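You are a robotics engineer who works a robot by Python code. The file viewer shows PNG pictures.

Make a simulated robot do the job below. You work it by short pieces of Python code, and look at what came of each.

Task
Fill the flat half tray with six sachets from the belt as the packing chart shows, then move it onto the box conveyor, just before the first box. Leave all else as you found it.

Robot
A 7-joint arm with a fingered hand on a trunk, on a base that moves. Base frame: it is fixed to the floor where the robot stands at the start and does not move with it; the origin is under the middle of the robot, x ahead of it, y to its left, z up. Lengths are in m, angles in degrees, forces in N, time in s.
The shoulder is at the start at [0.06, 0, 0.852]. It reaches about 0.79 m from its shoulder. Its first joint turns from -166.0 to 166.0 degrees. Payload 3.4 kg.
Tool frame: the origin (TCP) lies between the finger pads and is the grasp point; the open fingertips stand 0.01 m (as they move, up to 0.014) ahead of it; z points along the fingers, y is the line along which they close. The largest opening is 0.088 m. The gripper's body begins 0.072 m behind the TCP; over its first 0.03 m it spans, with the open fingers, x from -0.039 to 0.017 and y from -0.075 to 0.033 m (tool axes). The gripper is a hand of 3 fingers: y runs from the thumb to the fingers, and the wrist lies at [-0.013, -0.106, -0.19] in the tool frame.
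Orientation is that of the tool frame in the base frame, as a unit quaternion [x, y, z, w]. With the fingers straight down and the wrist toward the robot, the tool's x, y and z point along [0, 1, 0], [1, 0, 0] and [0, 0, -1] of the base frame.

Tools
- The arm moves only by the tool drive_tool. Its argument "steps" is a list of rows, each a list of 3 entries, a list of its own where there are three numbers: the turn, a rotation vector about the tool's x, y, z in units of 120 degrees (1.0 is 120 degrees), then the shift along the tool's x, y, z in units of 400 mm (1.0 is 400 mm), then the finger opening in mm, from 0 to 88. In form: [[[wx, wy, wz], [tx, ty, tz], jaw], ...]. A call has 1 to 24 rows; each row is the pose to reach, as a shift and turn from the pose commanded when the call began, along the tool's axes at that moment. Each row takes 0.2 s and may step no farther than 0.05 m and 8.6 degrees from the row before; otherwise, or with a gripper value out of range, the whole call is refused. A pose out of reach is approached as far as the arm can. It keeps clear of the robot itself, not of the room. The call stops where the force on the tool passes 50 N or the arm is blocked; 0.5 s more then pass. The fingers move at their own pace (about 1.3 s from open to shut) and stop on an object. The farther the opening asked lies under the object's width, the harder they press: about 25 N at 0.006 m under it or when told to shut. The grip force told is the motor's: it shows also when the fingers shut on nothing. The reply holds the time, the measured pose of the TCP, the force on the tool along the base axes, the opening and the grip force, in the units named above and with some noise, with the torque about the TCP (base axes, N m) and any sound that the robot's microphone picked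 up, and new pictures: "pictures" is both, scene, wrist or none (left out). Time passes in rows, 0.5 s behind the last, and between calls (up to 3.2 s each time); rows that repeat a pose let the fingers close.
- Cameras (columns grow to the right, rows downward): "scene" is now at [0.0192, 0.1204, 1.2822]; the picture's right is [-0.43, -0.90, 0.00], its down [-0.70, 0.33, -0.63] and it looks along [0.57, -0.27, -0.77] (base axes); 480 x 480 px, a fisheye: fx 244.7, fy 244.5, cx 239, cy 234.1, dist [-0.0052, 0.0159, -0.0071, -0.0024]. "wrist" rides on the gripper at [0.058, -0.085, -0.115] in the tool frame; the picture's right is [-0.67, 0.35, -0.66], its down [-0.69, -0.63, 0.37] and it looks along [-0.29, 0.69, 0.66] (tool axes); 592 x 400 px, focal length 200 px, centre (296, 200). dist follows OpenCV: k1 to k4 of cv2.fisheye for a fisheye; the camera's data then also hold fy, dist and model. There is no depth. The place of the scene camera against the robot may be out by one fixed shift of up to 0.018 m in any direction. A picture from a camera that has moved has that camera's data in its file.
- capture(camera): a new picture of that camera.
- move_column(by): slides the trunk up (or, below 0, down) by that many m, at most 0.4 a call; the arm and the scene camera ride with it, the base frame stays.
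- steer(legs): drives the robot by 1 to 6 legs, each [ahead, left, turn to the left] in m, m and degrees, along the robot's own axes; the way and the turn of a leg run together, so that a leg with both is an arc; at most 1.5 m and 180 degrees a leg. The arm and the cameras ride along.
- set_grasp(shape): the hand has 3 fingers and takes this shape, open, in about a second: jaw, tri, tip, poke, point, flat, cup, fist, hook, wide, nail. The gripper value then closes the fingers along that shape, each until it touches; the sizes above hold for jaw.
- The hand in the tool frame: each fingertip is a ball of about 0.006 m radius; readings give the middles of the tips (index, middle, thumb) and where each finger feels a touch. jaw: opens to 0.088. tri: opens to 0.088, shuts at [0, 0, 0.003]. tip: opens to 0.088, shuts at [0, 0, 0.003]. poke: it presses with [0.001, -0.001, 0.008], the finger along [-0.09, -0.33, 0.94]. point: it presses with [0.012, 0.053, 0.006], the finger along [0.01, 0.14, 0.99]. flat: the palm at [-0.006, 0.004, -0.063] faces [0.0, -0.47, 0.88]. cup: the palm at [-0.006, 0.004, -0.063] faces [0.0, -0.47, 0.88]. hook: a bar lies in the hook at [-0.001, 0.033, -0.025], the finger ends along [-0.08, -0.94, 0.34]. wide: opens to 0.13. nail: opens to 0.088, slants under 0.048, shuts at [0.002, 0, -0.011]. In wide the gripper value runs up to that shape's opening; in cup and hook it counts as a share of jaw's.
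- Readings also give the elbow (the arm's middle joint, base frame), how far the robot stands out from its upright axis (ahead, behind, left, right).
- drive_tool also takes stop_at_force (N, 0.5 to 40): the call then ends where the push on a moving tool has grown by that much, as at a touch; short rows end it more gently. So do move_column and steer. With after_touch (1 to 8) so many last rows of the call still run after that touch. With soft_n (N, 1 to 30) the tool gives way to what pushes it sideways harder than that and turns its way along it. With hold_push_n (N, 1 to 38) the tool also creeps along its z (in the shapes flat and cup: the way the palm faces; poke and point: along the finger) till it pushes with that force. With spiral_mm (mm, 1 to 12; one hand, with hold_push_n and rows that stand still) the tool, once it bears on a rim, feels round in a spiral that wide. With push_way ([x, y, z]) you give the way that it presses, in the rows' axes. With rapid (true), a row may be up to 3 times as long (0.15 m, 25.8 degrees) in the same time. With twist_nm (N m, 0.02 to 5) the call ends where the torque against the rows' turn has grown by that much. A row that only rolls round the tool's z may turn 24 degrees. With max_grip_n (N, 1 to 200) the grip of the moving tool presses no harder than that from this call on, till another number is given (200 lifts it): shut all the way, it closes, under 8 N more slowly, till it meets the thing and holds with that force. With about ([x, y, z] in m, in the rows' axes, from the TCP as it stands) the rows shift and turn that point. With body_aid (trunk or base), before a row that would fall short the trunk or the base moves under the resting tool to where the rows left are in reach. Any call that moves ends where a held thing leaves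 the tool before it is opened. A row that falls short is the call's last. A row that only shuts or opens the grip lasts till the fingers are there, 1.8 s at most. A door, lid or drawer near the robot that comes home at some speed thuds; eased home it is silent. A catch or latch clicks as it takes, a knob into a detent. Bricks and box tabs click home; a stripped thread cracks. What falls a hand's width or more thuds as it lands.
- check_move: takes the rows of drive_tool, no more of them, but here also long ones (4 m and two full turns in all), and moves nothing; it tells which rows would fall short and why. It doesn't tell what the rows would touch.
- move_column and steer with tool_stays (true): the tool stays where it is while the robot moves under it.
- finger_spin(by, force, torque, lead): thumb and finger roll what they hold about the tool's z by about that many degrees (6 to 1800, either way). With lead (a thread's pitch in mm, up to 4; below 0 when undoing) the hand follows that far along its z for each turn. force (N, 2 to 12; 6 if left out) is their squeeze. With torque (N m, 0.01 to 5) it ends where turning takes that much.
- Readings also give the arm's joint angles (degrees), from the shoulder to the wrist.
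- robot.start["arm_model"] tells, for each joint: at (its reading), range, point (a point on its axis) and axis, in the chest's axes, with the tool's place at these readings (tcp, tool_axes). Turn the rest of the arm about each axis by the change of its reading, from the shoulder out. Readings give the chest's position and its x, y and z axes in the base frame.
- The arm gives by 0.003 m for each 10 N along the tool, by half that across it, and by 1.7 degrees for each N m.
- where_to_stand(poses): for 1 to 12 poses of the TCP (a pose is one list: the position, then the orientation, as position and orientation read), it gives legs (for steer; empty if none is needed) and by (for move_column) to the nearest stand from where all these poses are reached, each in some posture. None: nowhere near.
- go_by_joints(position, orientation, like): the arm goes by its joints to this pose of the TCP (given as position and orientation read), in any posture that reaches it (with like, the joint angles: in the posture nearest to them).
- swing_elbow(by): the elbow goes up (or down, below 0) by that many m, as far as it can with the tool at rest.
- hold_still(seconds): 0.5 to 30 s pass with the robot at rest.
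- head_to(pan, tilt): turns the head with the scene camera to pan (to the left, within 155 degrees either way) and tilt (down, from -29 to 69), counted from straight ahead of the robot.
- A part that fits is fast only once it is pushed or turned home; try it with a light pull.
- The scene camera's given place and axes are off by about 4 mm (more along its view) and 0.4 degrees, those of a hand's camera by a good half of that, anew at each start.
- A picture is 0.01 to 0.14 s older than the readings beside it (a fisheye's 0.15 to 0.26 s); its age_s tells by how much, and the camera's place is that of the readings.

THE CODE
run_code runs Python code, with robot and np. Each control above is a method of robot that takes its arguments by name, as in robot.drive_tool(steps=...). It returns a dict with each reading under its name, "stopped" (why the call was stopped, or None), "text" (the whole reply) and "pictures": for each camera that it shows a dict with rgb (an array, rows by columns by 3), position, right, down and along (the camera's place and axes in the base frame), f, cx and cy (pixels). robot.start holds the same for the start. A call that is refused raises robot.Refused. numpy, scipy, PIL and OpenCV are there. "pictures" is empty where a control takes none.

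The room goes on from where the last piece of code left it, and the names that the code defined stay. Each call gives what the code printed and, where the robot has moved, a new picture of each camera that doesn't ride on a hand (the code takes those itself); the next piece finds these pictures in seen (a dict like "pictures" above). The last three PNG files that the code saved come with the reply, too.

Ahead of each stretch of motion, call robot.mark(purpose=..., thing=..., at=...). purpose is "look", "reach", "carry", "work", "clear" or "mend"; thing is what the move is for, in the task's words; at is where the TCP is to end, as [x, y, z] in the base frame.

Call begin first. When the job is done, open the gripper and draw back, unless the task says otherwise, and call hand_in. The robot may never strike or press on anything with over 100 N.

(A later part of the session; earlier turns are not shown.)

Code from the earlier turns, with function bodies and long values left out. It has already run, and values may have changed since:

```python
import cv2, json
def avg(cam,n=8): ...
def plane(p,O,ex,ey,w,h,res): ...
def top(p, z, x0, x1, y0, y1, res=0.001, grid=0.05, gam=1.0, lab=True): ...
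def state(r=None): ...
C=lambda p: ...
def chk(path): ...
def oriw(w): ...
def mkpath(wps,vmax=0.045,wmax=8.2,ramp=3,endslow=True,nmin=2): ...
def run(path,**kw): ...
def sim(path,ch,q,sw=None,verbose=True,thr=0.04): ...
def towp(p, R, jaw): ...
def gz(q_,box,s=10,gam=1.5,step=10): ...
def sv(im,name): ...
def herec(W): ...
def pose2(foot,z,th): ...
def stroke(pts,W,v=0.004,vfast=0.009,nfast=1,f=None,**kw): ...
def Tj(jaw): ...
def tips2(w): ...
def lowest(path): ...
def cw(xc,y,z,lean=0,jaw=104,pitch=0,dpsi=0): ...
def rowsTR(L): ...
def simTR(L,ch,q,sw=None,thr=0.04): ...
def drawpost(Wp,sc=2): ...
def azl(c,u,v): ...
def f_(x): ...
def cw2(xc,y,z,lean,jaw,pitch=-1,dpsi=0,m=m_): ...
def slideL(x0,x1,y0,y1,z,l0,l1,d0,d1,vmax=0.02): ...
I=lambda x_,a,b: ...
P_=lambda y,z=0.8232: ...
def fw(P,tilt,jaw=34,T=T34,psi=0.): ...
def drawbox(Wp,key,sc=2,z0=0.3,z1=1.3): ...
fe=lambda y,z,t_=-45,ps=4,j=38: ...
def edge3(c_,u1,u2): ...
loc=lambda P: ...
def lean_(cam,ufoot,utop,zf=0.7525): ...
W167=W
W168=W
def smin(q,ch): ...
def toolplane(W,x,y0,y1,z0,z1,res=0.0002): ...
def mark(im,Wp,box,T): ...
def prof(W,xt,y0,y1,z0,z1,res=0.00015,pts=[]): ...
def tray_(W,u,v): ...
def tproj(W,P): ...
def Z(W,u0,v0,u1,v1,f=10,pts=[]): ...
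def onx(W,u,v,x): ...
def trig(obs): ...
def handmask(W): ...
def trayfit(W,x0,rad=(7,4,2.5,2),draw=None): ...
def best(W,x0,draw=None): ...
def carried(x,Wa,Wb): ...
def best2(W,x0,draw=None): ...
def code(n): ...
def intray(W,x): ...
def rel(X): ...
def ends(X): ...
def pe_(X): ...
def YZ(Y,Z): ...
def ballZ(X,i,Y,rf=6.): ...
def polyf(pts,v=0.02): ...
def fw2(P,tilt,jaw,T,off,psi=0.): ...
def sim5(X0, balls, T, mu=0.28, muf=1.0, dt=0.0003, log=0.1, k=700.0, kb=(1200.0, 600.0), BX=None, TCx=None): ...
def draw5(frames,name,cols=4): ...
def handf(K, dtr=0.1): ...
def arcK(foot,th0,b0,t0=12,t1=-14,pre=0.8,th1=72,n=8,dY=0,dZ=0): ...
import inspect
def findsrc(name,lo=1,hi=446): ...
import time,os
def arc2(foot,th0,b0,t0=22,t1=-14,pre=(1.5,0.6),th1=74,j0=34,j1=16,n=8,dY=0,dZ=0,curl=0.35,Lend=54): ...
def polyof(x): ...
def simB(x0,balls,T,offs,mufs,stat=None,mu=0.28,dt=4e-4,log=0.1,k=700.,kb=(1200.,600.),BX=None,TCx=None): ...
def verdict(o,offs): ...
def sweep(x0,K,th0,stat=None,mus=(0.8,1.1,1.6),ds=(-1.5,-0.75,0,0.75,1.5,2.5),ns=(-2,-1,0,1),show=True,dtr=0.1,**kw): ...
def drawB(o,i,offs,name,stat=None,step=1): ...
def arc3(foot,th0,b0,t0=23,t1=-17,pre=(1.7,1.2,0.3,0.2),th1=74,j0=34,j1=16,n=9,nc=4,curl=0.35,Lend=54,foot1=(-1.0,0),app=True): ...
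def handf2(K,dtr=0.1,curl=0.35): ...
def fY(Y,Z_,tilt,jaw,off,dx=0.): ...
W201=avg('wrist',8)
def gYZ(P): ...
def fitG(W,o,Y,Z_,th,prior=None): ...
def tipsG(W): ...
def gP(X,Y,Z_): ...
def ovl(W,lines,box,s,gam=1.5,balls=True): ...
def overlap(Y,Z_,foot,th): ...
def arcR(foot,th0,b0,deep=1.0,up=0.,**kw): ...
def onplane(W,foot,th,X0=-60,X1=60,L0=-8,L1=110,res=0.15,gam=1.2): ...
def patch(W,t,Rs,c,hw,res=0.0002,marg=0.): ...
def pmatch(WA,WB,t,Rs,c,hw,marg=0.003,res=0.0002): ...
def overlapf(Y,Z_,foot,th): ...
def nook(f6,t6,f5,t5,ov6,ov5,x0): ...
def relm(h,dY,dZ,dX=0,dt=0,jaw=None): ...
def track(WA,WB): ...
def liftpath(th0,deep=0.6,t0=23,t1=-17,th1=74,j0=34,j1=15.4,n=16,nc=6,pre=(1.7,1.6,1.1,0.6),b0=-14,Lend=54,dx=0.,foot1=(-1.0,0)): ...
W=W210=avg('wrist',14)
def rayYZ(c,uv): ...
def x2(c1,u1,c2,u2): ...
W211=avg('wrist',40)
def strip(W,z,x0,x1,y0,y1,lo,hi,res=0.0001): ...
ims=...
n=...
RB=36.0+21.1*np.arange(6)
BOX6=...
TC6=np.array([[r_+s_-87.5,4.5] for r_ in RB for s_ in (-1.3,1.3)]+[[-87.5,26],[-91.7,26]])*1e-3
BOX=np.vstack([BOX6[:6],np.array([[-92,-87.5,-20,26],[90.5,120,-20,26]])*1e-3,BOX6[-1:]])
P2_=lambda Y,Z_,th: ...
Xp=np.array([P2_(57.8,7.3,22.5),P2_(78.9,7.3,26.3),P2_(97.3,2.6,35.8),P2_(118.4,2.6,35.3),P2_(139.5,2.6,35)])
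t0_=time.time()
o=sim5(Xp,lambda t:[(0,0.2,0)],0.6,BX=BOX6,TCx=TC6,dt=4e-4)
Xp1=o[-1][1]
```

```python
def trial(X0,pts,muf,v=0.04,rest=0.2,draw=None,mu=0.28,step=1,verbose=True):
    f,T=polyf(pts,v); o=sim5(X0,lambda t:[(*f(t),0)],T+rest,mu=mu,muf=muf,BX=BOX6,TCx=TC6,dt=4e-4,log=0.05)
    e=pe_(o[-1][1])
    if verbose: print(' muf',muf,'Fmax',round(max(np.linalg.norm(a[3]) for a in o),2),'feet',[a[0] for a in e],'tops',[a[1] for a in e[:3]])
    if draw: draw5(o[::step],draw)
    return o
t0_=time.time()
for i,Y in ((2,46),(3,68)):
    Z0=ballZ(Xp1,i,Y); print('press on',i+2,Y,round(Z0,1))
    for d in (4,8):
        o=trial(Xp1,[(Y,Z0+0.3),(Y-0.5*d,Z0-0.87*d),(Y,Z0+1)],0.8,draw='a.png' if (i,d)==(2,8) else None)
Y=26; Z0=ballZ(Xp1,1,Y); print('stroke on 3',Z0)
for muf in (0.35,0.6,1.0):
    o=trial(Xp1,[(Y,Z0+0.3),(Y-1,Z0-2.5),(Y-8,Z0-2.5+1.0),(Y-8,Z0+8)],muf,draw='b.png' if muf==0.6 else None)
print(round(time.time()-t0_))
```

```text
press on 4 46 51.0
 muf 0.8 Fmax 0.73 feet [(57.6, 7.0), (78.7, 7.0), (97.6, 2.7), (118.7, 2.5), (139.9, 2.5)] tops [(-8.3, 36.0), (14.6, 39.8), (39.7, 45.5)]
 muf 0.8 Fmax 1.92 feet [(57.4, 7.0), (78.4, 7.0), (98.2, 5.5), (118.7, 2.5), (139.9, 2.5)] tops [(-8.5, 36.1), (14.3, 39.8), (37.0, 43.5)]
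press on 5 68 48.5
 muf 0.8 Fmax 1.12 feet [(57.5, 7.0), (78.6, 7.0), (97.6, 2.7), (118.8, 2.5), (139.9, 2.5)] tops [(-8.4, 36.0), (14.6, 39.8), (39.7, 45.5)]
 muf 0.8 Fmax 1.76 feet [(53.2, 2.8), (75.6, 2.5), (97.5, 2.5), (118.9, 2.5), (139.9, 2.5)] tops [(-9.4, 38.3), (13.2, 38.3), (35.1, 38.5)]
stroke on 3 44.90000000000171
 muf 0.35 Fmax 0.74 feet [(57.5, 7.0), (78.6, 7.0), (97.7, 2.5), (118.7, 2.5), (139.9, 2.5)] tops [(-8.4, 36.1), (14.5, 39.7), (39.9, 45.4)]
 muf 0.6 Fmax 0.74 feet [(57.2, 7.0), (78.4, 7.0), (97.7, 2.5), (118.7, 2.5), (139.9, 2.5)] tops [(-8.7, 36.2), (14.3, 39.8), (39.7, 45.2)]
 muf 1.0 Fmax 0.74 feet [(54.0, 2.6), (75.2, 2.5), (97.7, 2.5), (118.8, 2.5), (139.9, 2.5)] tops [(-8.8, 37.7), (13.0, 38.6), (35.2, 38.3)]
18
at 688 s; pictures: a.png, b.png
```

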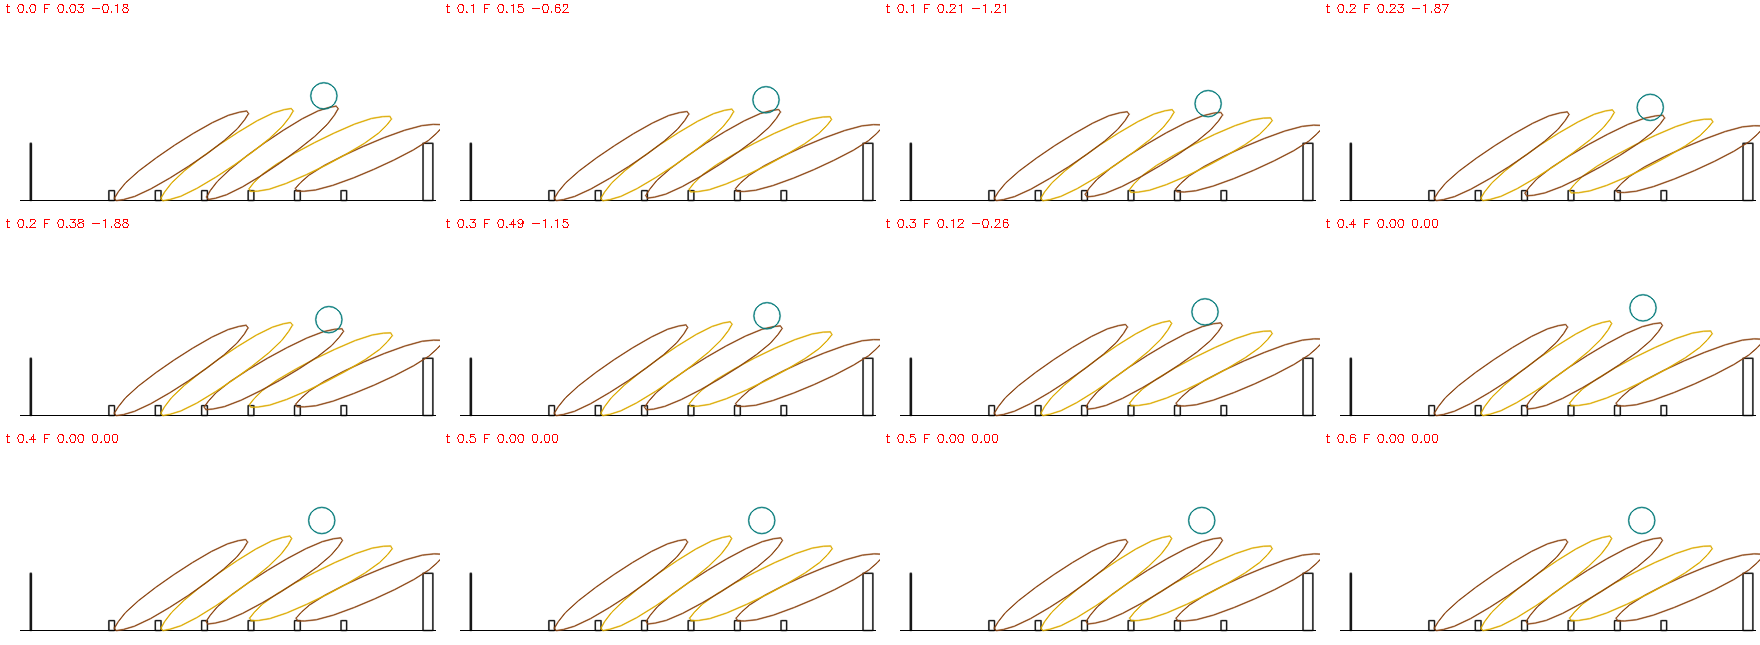

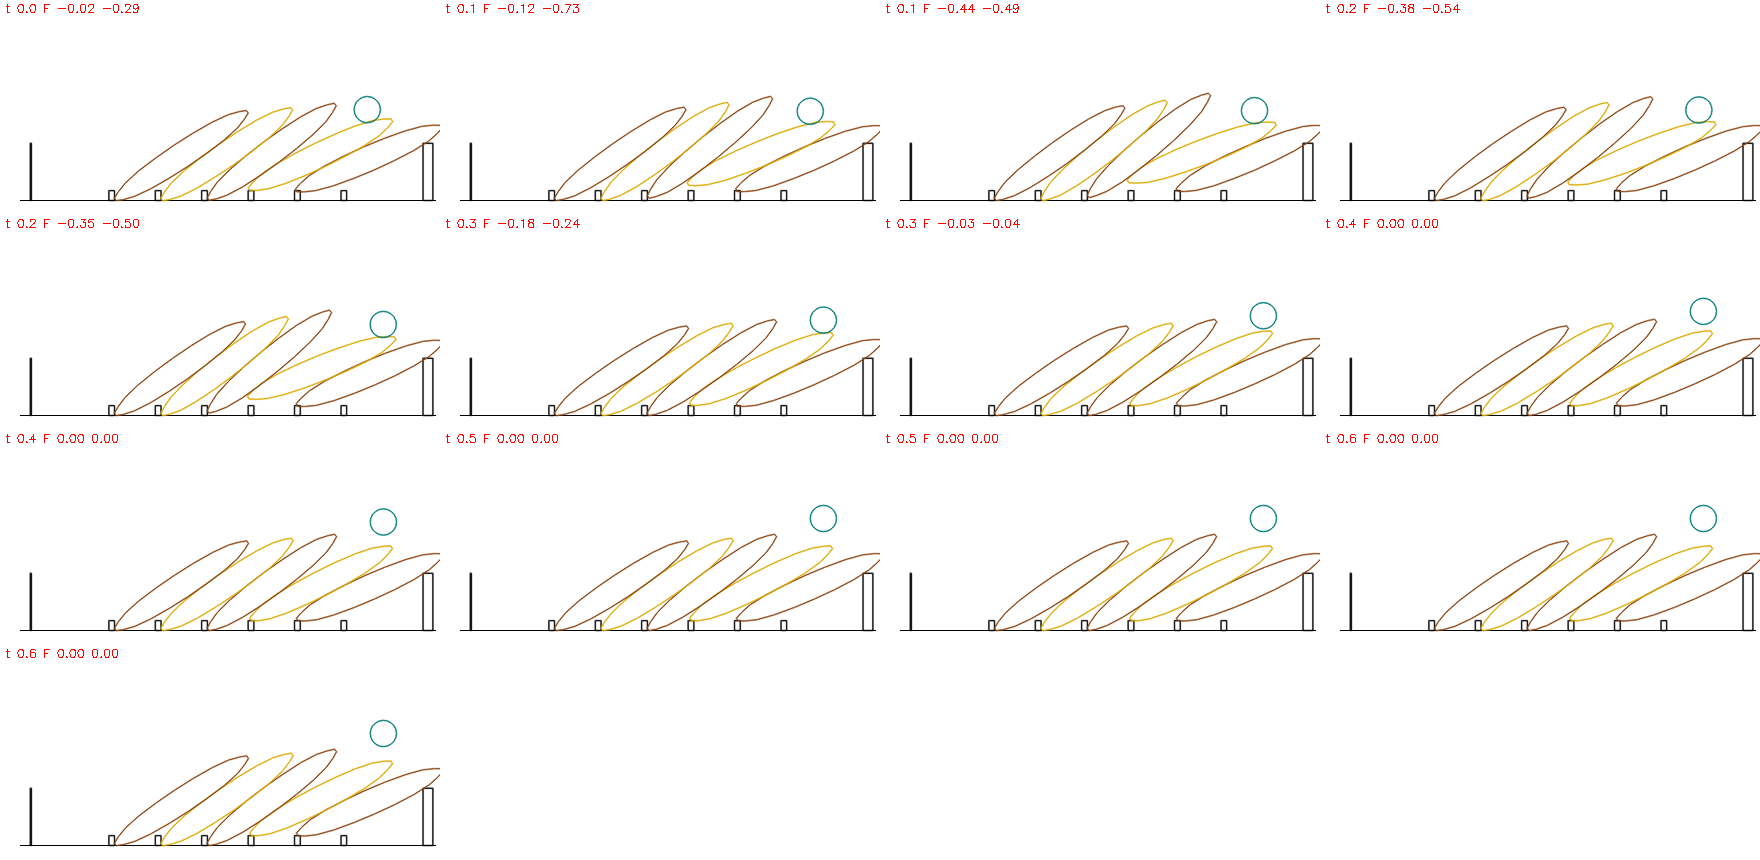

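```python
def seated(o):
    e=pe_(o[-1][1]); return ''.join('S' if (a[0][1]<4.2 and RB[i+1]-19<a[0][0]<RB[i+1]) else ('p' if abs(a[0][0]-RB[i+1])<2.5 else 'X') for i,a in enumerate(e))
t0_=time.time()
for i,Y,ang in ((3,69,30),(3,69,50),(4,90,30),(4,90,50),(4,102,35),(4,102,55),(4,114,45)):
    Z0=ballZ(Xp1,i,Y); s_=[]
    for muf,d in ((0.35,7),(0.35,11),(1.0,7),(1.0,11)):
        u=np.array([-np.sin(np.radians(ang)),-np.cos(np.radians(ang))]); b=np.array([Y,Z0])
        o=trial(Xp1,[b-0.3*u,b+d*u,b-1*u],muf,v=0.05,rest=0.15,verbose=False); s_.append('%s/%.1f'%(seated(o),max(np.linalg.norm(a[3]) for a in o)))
    print('#%d'%(i+2),Y,round(Z0,1),'dir',ang,s_,round(time.time()-t0_))
```

```text
#5 69 48.2 dir 30 ['SSSSS/1.3', 'SSSSS/2.5', 'SSSSS/1.3', 'SSSSS/2.5'] 9
#5 69 48.2 dir 50 ['SSSSS/0.9', 'SSSpS/1.1', 'SSSSS/0.9', 'SSSSS/1.3'] 17
#6 90 46.8 dir 30 ['SSSSS/2.7', 'SSSSp/3.6', 'SSSSS/2.7', 'SSSSp/3.6'] 26
#6 90 46.8 dir 50 ['SSSSX/1.0', 'SSSSp/2.0', 'SSSSX/1.0', 'SSSSX/2.1'] 35
#6 102 41.0 dir 35 ['SSSSS/3.0', 'SSSSS/5.1', 'SSSSS/3.0', 'SSSSS/5.1'] 44
#6 102 41.0 dir 55 ['SSSSS/1.3', 'SSSSS/4.1', 'SSSSS/1.3', 'SSSSS/4.1'] 52
#6 114 33.7 dir 45 ['SSSSS/2.6', 'SSSSS/6.2', 'SSSSS/2.6', 'SSSSS/6.2'] 61
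at 688 s; pictures: none, as the robot has not moved
```

```python
t0_=time.time()
for mu in (0.28,0.36):
  for i,Y,ang in ((3,69,25),(4,98,15),(4,98,30),(4,108,30),(4,108,45)):
    Z0=ballZ(Xp1,i,Y); s_=[]
    for muf in (0.4,1.0):
        u=np.array([-np.sin(np.radians(ang)),-np.cos(np.radians(ang))]); b=np.array([Y,Z0]); d=9
        f,T=polyf([b-0.3*u,b+d*u],0.03); o=sim5(Xp1,lambda t:[(*f(t),0)],T+0.02,mu=mu,muf=muf,BX=BOX6,TCx=TC6,dt=4e-4,log=0.02)
        k=[j for j,a in enumerate(o) if max(e[0][1] for e in pe_(a[1])[:2])<4.5]
        if k:
            j=k[0]; Fs=np.array([a[3] for a in o[:j+1]]); m=np.argmax(np.linalg.norm(Fs,axis=1)); s_.append('drop at %.1f mm, F %s %s'%(o[j][0]*30-0.3,Fs[m].round(2),seated(o)))
        else: s_.append('none %s F %s'%(seated(o),o[-1][3].round(2)))
    print(mu,'#%d'%(i+2),Y,'dir',ang,s_,round(time.time()-t0_))
```

```text
0.28 #5 69 dir 25 ['drop at 6.3 mm, F [-0.28 -1.93] SSSSS', 'drop at 6.3 mm, F [-0.28 -1.93] SSSSS'] 3
0.28 #6 98 dir 15 ['drop at 8.1 mm, F [-0.36 -4.04] SSSSS', 'drop at 8.1 mm, F [-0.28 -4.03] SSSSS'] 6
0.28 #6 98 dir 30 ['drop at 7.5 mm, F [-1.04 -3.34] SSSSS', 'drop at 7.5 mm, F [-1.04 -3.34] SSSSS'] 8
0.28 #6 108 dir 30 ['drop at 7.5 mm, F [-1.43 -4.08] SSSSS', 'drop at 7.5 mm, F [-1.43 -4.08] SSSSS'] 11
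0.28 #6 108 dir 45 ['drop at 4.5 mm, F [-0.78 -1.69] SSSSS', 'drop at 4.5 mm, F [-0.78 -1.69] SSSSS'] 14
0.36 #5 69 dir 25 ['drop at 6.3 mm, F [-0.26 -2.33] SSSSS', 'drop at 6.3 mm, F [-0.26 -2.33] SSSSS'] 17
0.36 #6 98 dir 15 ['drop at 8.1 mm, F [-0.49 -4.34] SSSSS', 'drop at 8.1 mm, F [-0.4  -4.32] SSSSS'] 20
0.36 #6 98 dir 30 ['drop at 7.5 mm, F [-1.19 -3.57] SSSSS', 'drop at 7.5 mm, F [-1.19 -3.57] SSSSS'] 22
0.36 #6 108 dir 30 ['drop at 8.1 mm, F [-1.38 -4.3 ] SSSSS', 'drop at 8.1 mm, F [-1.38 -4.3 ] SSSSS'] 25
0.36 #6 108 dir 45 ['drop at 5.1 mm, F [-1.12 -2.01] SSSSS', 'drop at 5.1 mm, F [-1.12 -2.01] SSSSS'] 28
at 688 s; pictures: none, as the robot has not moved
```

```python
Zc=ballZ(Xp1,4,106); print(Zc)
u=np.array([-np.sin(np.radians(50)),-np.cos(np.radians(50))]); b=np.array([106,Zc+1.5])-3*u; print(b)
p,R,ch,q=state(); h=np.array(towp(p,R,34),float); hh,off=herec(W211); off=np.array([0.0002,0.0,-0.001])
DX=0.002
wps=[h,fY(45,84,-6,34,off,DX),fY(100,68,4,34,off,DX),fY(b[0]+3,b[1]+7,6,34,off,DX),fY(*b,6,34,off,DX)]
path=mkpath(wps,vmax=0.024,wmax=6,ramp=3); sim(path,ch,q,thr=0.02); t_=chk(path)['text']; assert 'every row' in t_
robot.mark(purpose='mend',thing='sachets in the half tray (light push so that feet 2 and 3 drop behind their ribs)',at=[float(a) for a in fY(*(b+8*u),6,34,off,DX)[:3]])
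r=run(path); W=W212=avg('wrist',12); tipsG(W); print(gYZ(C(W)['position']))
sv(gz(W,(190,120,340,310),7,1.0),'a.png')
```

```text
38.650000000002066
[108.2981  42.0784]
 rows 10 bad 0 qend [-62.  55. -36.  64.  -7.  92. 123.] qmin [-62.  21. -44.  63.  -8.  68. 104.] qmax [-53.  55. -36. 101.  -7.  94. 123.] maxstep [2. 6. 1. 7. 0. 5. 3.] elbow [0.29 0.27 1.05]
  near: {'tray': (0.002, 'thumb'), 'stack': (-0.006, 'tip')}
check: every row is in reach
fingertips at the last pose, as now bent (base frame): [[0.57, 0.276, 0.791], [0.556, 0.276, 0.793], [0.565, 0.321, 0.788]]
t 690.2 pos [0.5641, 0.297, 0.7939] q [0.999, -0.001, 0.003, 0.05] F [-0.1, -0.8, 0.7] w 0.0308 gf 0.1 stopped None
   joints [-61.8, 54.6, -37.2, 64.6, -5.9, 91.7, 122.7] elbow [0.2889, 0.2703, 1.0485] chest [0.1002, 0.0823, 0.9198] base [0.1033, 0.0778, -0.4]
   >> joints allow a turn about the tool's z of: [30.0, -110.0]
tips [[7.9, 107.5, 42.7], [-5.9, 107.7, 42.9], [2.6, 153.3, 38.0]]
[ 63.3 229.5 152.8]
at 690 s; pictures: scene, a.png
```

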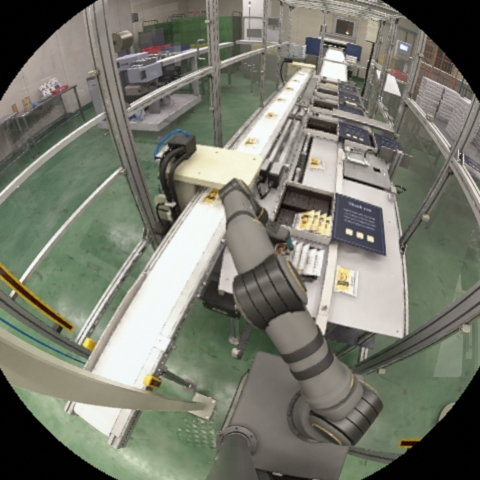

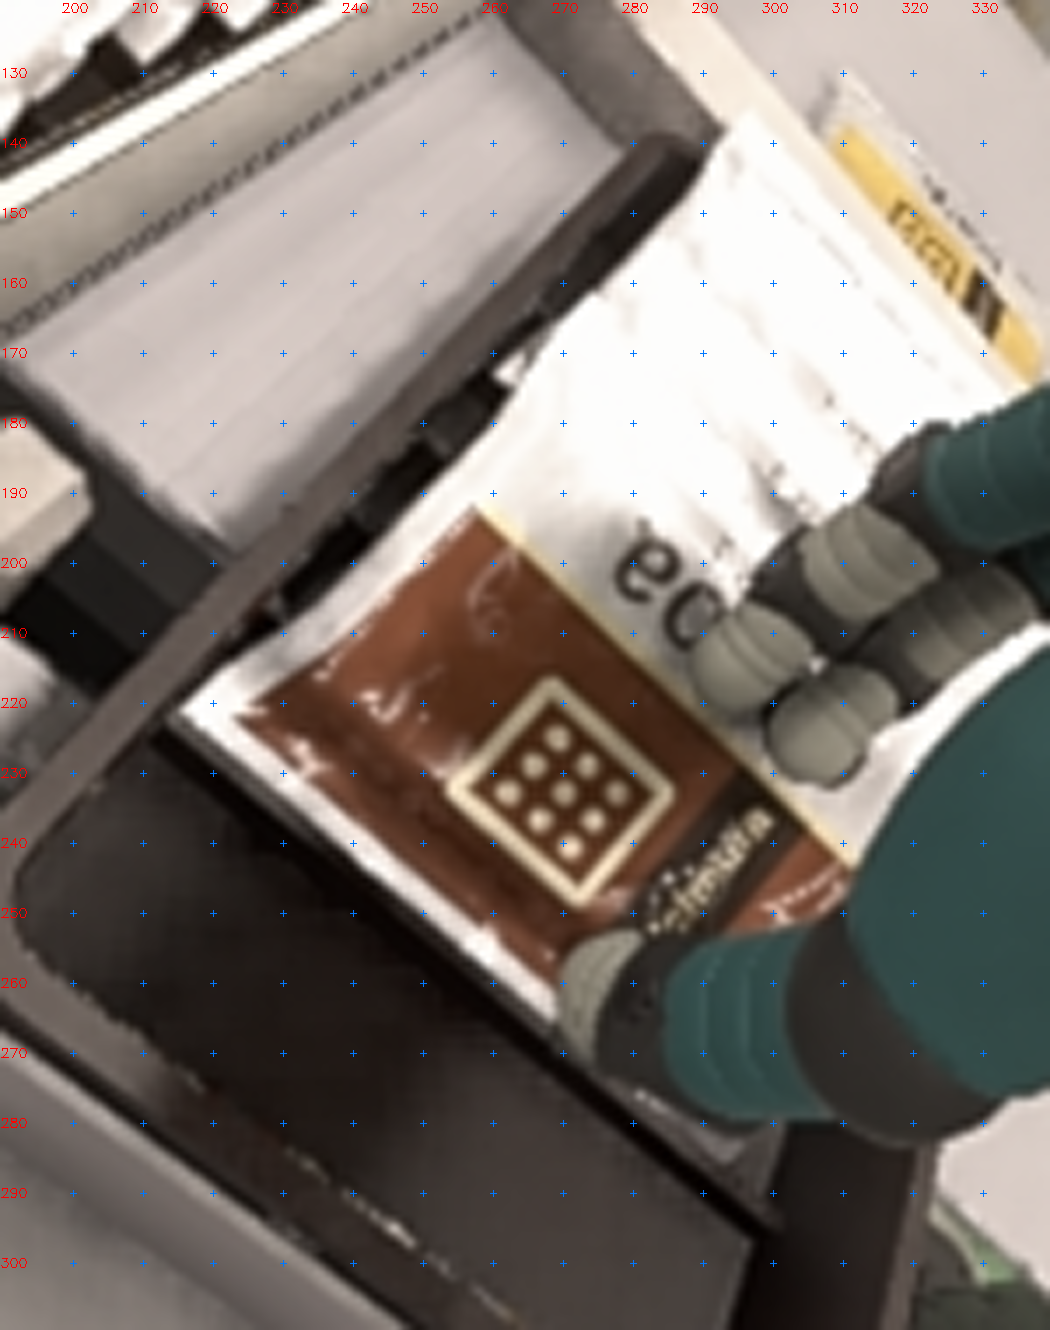

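```python
p,R,ch,q=state(); h=np.array(towp(p,R,34),float)
r=run([relm(h,*(u*s_)) for s_ in (3,5.5,8)]); W=W213=avg('wrist',12); tipsG(W)
def cmp(Ws,name='a.png'):
    sv(np.hstack([onplane(w_,(139,2.5),36,X0=-10,X1=66,L0=-8,L1=112,res=0.12,gam=0.9) for w_ in Ws]),name)
cmp((W212,W213))
sv(np.vstack([strip(w_,0.7565,0.598,0.622,0.16,0.32,5,200) for w_ in (W212,W213)]),'b.png')
```

```text
t 691.1 pos [0.5642, 0.2918, 0.7877] q [0.999, -0.001, 0.003, 0.049] F [0.3, 0.3, -0.2] w 0.032 gf 0.0 stopped None
   joints [-62.0, 54.2, -37.3, 66.5, -6.0, 90.1, 122.8] elbow [0.2853, 0.2731, 1.0513] chest [0.1002, 0.0823, 0.9198] base [0.1033, 0.0778, -0.4]
   >> joints allow a turn about the tool's z of: [40.0, -110.0]
tips [[7.3, 102.1, 37.0], [-6.4, 102.3, 37.2], [2.0, 147.9, 32.2]]
at 693 s; pictures: scene, a.png, b.png
```

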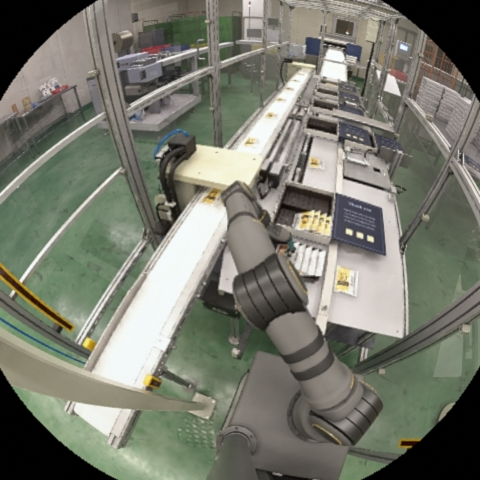

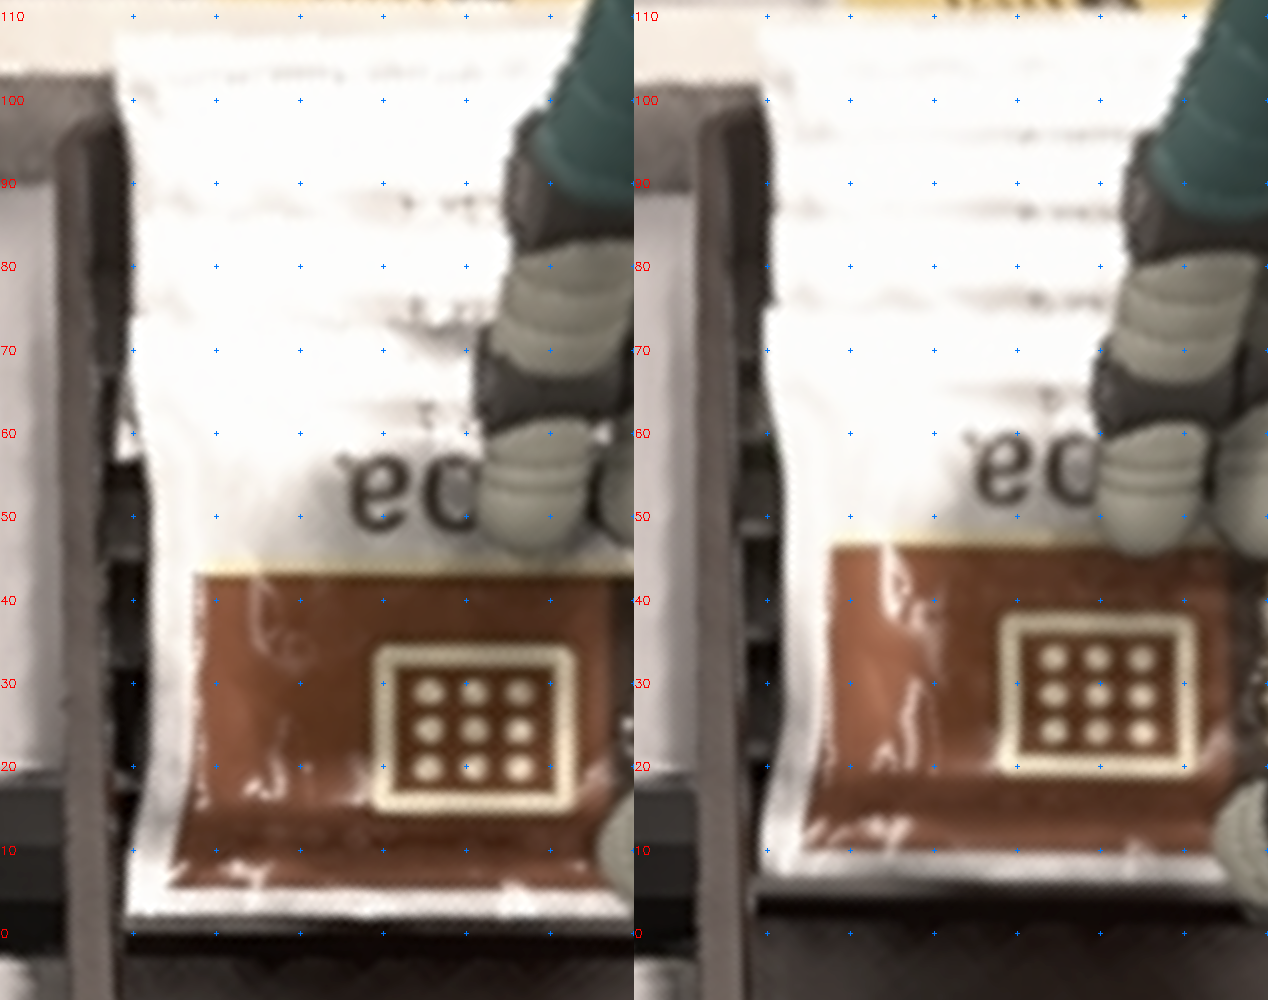

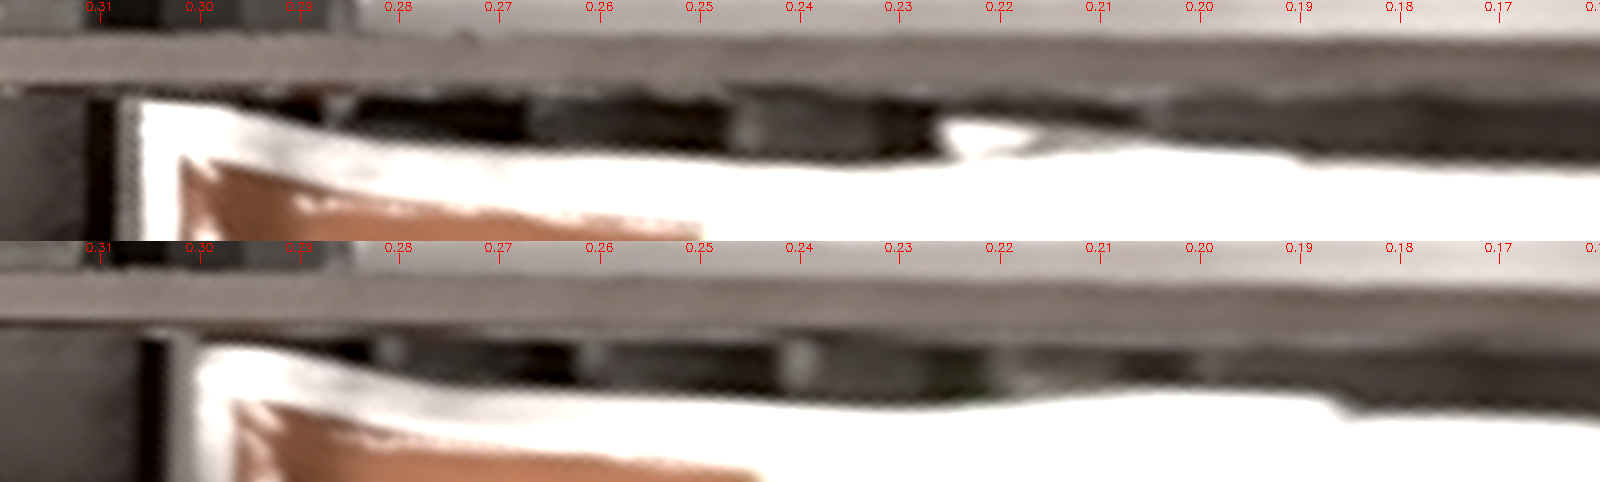

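```python
p,R,ch,q=state(); h=np.array(towp(p,R,34),float); hh,off=herec(W213); print(off)
wps=[h,relm(h,4,5),fY(122,48,4,34,off,0.002),fY(150,43,1,34,off,0.001),fY(160,32,0,34,off,0.0),fY(162.5,24,0,34,off,0.0)]
path=mkpath(wps,vmax=0.012,wmax=5,ramp=3); sim(path,ch,q,thr=0.02); t_=chk(path)['text']; assert 'every row' in t_
print([gYZ(w[:3]-off+oriw(w)@Tj(34)[2])[1:].tolist() for w in path])
robot.mark(purpose='mend',thing='half tray, back against the side guide',at=[float(a) for a in fY(173,24,0,34,off)[:3]])
r=run(path); W=W214=avg('wrist',14); tipsG(W); print(gYZ(C(W)['position']))
sv(gz(W,(200,90,380,290),6,0.9),'a.png')
sv(np.vstack([top(C(w_),0.778,0.49,0.64,0.14,0.38,0.00016,0.01,0.6) for w_ in (W214,)]),'t1.png')
sv(np.vstack([strip(w_,0.7565,0.598,0.622,0.16,0.32,5,200) for w_ in (W212,W214)]),'b.png')
```

```text
[ 0.0011 -0.0002 -0.0005]
 rows 9 bad 0 qend [-60.  61. -34.  52.  -1.  95. 125.] qmin [-62.  54. -37.  52.  -6.  90. 122.] qmax [-60.  61. -34.  66.  -1.  96. 125.] maxstep [1. 1. 1. 3. 1. 1. 1.] elbow [0.3  0.28 1.02]
  near: {'table': (0.016, 'tip'), 'sideguide': (0.01, 'tip'), 'tray': (-0.006, 'tip'), 'stack': (-0.006, 'tip')}
check: every row is in reach
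fingertips at the last pose, as now bent (base frame): [[0.567, 0.33, 0.774], [0.553, 0.33, 0.774], [0.562, 0.376, 0.774]]
[[150.2, 36.0], [155.9, 40.4], [166.2, 44.5], [177.1, 44.8], [187.9, 43.9], [198.4, 41.6], [205.7, 34.1], [208.6, 27.6], [209.4, 24.0]]
t 698.4 pos [0.5625, 0.3538, 0.7763] q [1.0, 0.001, 0.0, 0.002] F [0.1, -0.4, 0.1] w 0.032 gf 0.0 stopped None
   joints [-59.4, 61.1, -33.4, 51.5, -0.7, 95.6, 125.4] elbow [0.3001, 0.2767, 1.021] chest [0.1002, 0.0823, 0.9198] base [0.1033, 0.0778, -0.4]
   >> joints allow a turn about the tool's z of: [20.0, -250.0]
tips [[6.9, 162.8, 23.7], [-6.8, 162.8, 24.1], [1.3, 208.7, 23.4]]
[ 62.6 274.6 144.2]
at 698 s; pictures: scene, a.png, t1.png, b.png
```

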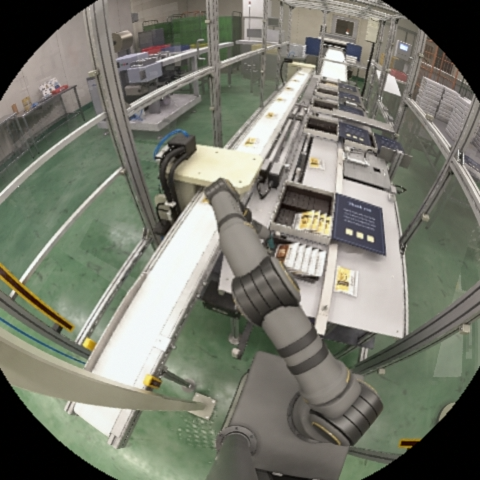

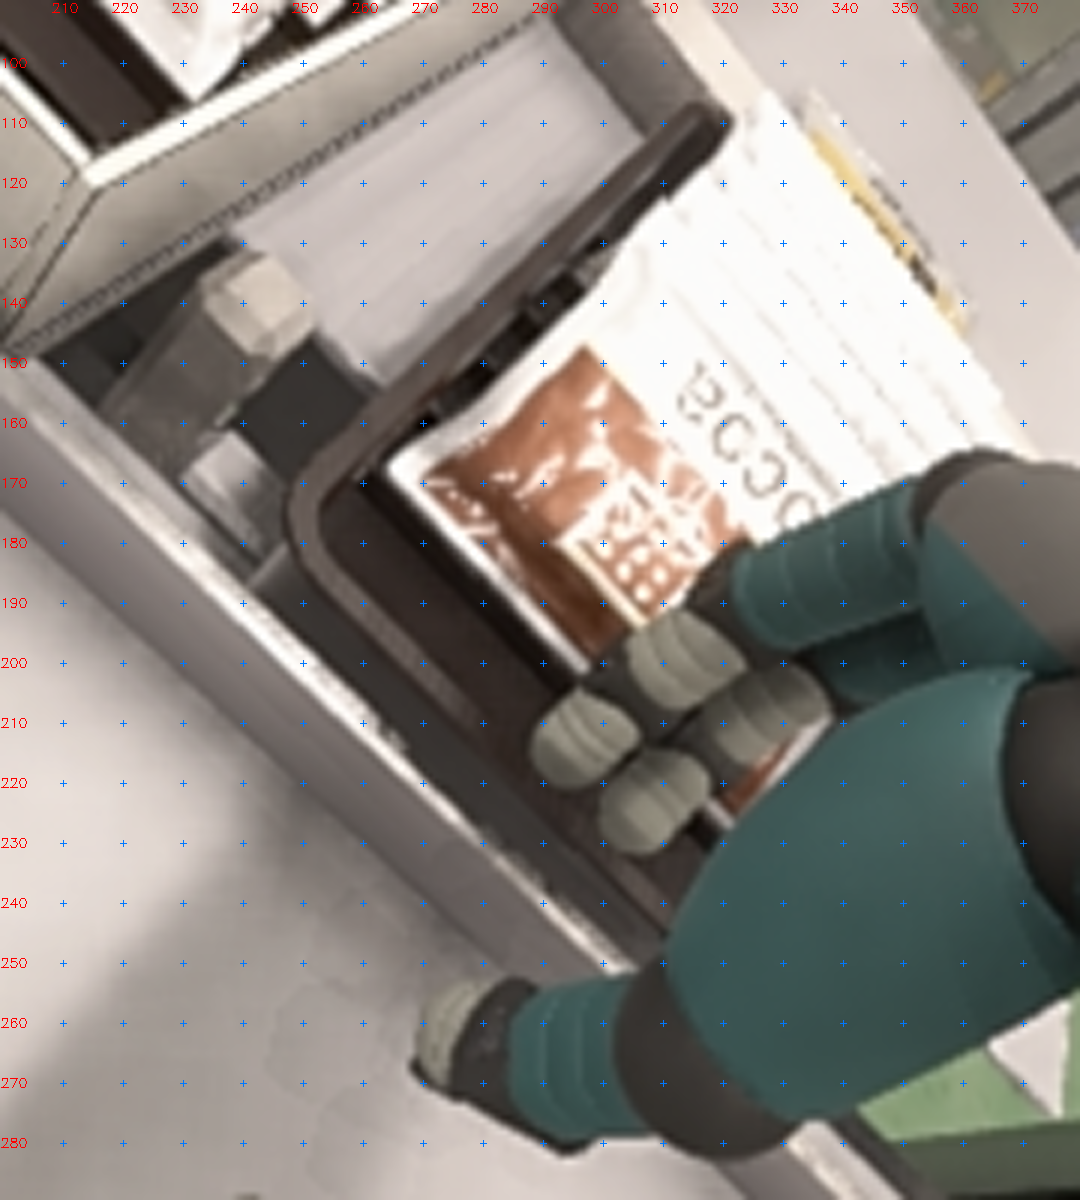

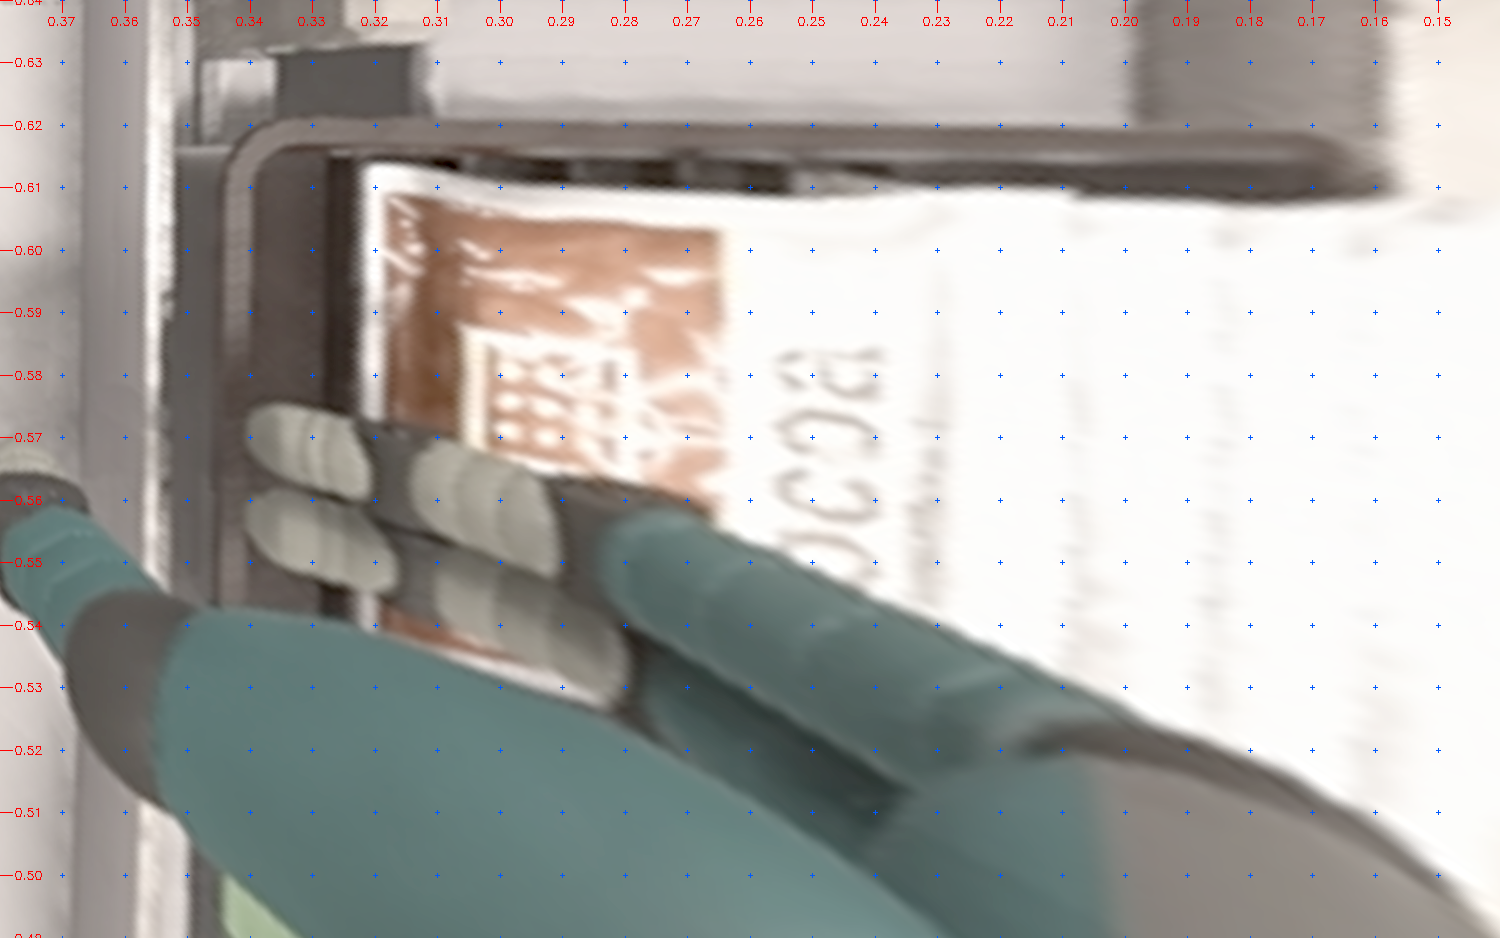

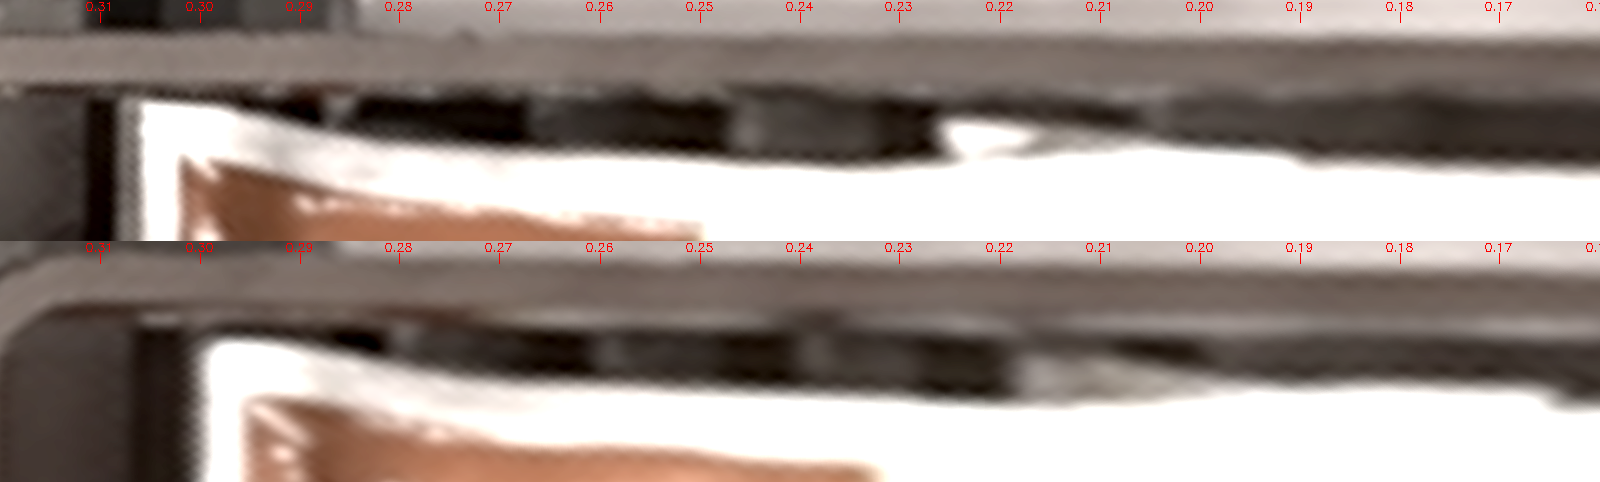

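```python
p,R,ch,q=state(); h=np.array(towp(p,R,34),float)
r=run([relm(h,d_,0) for d_ in (3,5.2,7.2,8.8,9.8)]); W=W215=avg('wrist',8); tipsG(W)
sv(np.vstack([top(C(w_),0.778,0.56,0.64,0.14,0.38,0.00016,0.01,0.6) for w_ in (W214,W215)]),'t1.png')
```

```text
t 699.8 pos [0.562, 0.3627, 0.7776] q [1.0, 0.001, 0.001, 0.002] F [0.1, 0.2, -0.6] w 0.032 gf 0.1 stopped None
   joints [-58.7, 63.2, -32.9, 47.1, -0.2, 97.9, 125.9] elbow [0.3052, 0.2754, 1.0138] chest [0.1002, 0.0824, 0.9198] base [0.1033, 0.0778, -0.4]
   >> joints allow a turn about the tool's z of: [10.0, -250.0]
tips [[6.4, 173.0, 23.7], [-7.3, 173.1, 24.1], [0.7, 219.0, 23.4]]
at 701 s; pictures: scene, t1.png
```

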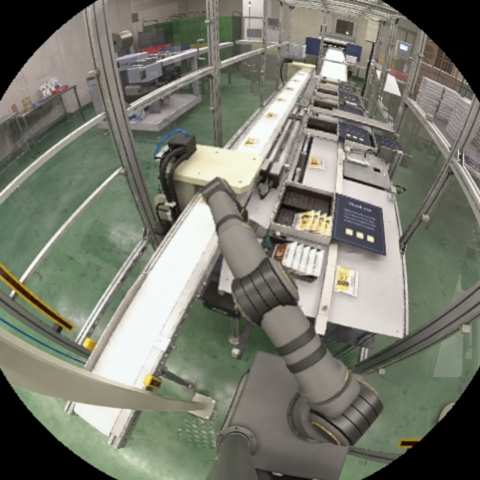

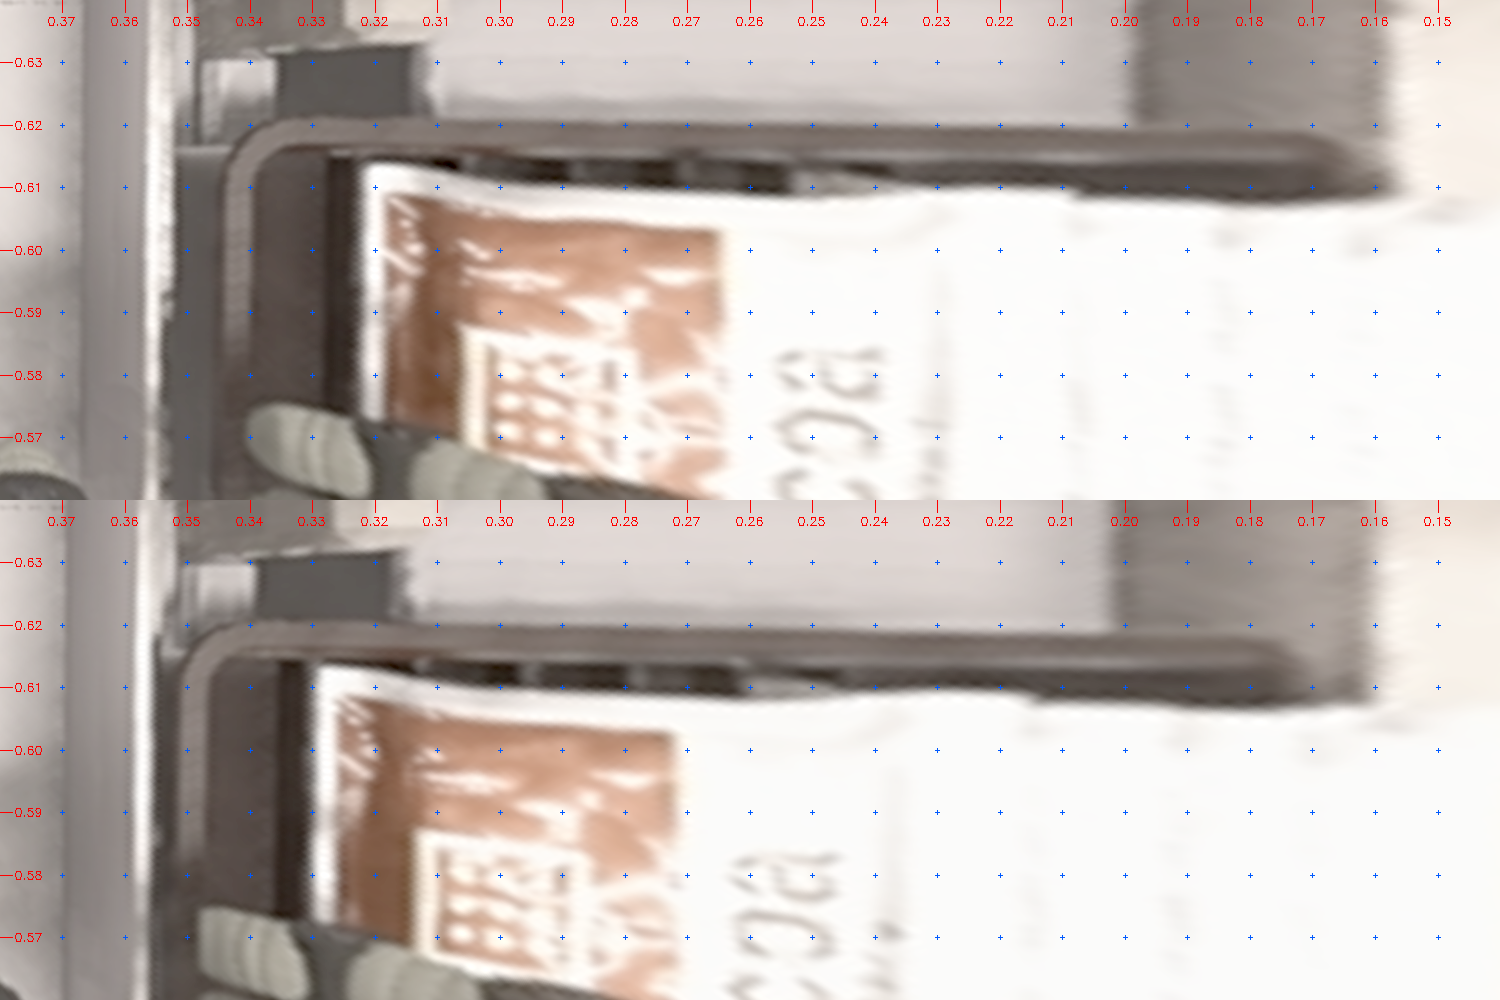

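```python
p,R,ch,q=state(); h=np.array(towp(p,R,34),float)
wps=[h,relm(h,-3,3),relm(h,-12,24,dt=-2),[0.560,0.29,0.832,-90,-8,34,0],[0.557,0.20,0.843,-90,-13,34,0],[0.555,0.135,0.840,-90,-15,34,0]]
path=mkpath(wps,vmax=0.03,wmax=6,ramp=3); sim(path,ch,q,thr=0.02); t_=chk(path)['text']; assert 'every row' in t_
print([gYZ(w[:3]+oriw(w)@Tj(34)[0])[1:].tolist() for w in path])
robot.mark(purpose='reach',thing='butter sachet (#1) on the table',at=[0.545,0.05,0.762])
r=run(path); W=W216=avg('wrist',30); print(gYZ(C(W)['position']))
sv(gz(W,(40,180,300,400),5,0.8),'a.png'); sv(top(C(W),0.7567,0.48,0.62,0.0,0.16,0.00016,0.01,1.2),'t1.png')
sv(np.vstack([strip(w_,0.7565,0.595,0.622,0.16,0.32,5,hi) for w_,hi in ((W211,60),(W216,60),(W216,200))]),'b.png')
```

```text
rows 11 bad 0 qend [-53.  21. -44. 101.  -8.  68. 104.] qmin [-60.  21. -44.  47.  -8.  68. 104.] qmax [-53.  63. -33. 101.  -0.  98. 126.] maxstep [ 2.  7.  1. 10.  1.  6.  3.] elbow [0.25 0.16 1.15]
  near: {'sideguide': (0.01, 'tip'), 'tray': (-0.002, 'tip'), 'stack': (0.003, 'tip')}
check: every row is in reach
fingertips at the last pose, as now bent (base frame): [[0.561, 0.114, 0.83], [0.547, 0.114, 0.83], [0.556, 0.158, 0.842]]
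[[166.9, 32.1], [159.8, 48.4], [137.5, 63.7], [111.8, 73.1], [84.7, 78.4], [57.3, 82.2], [29.6, 84.4], [1.7, 84.6], [-26.1, 83.5], [-44.7, 82.0], [-53.9, 81.0]]
t 703.8 pos [0.5558, 0.1347, 0.8375] q [0.991, -0.001, -0.003, -0.131] F [-0.8, 0.4, -0.4] w 0.032 gf 0.0 stopped None
   joints [-52.0, 21.1, -42.8, 100.9, -7.8, 67.9, 103.6] elbow [0.25, 0.1588, 1.1542] chest [0.1001, 0.0819, 0.9198] base [0.1033, 0.0778, -0.4]
   >> joints allow a turn about the tool's z of: [100.0, -70.0]
[ 56.9  23.2 225.4]
at 704 s; pictures: scene, a.png, t1.png, b.png
```

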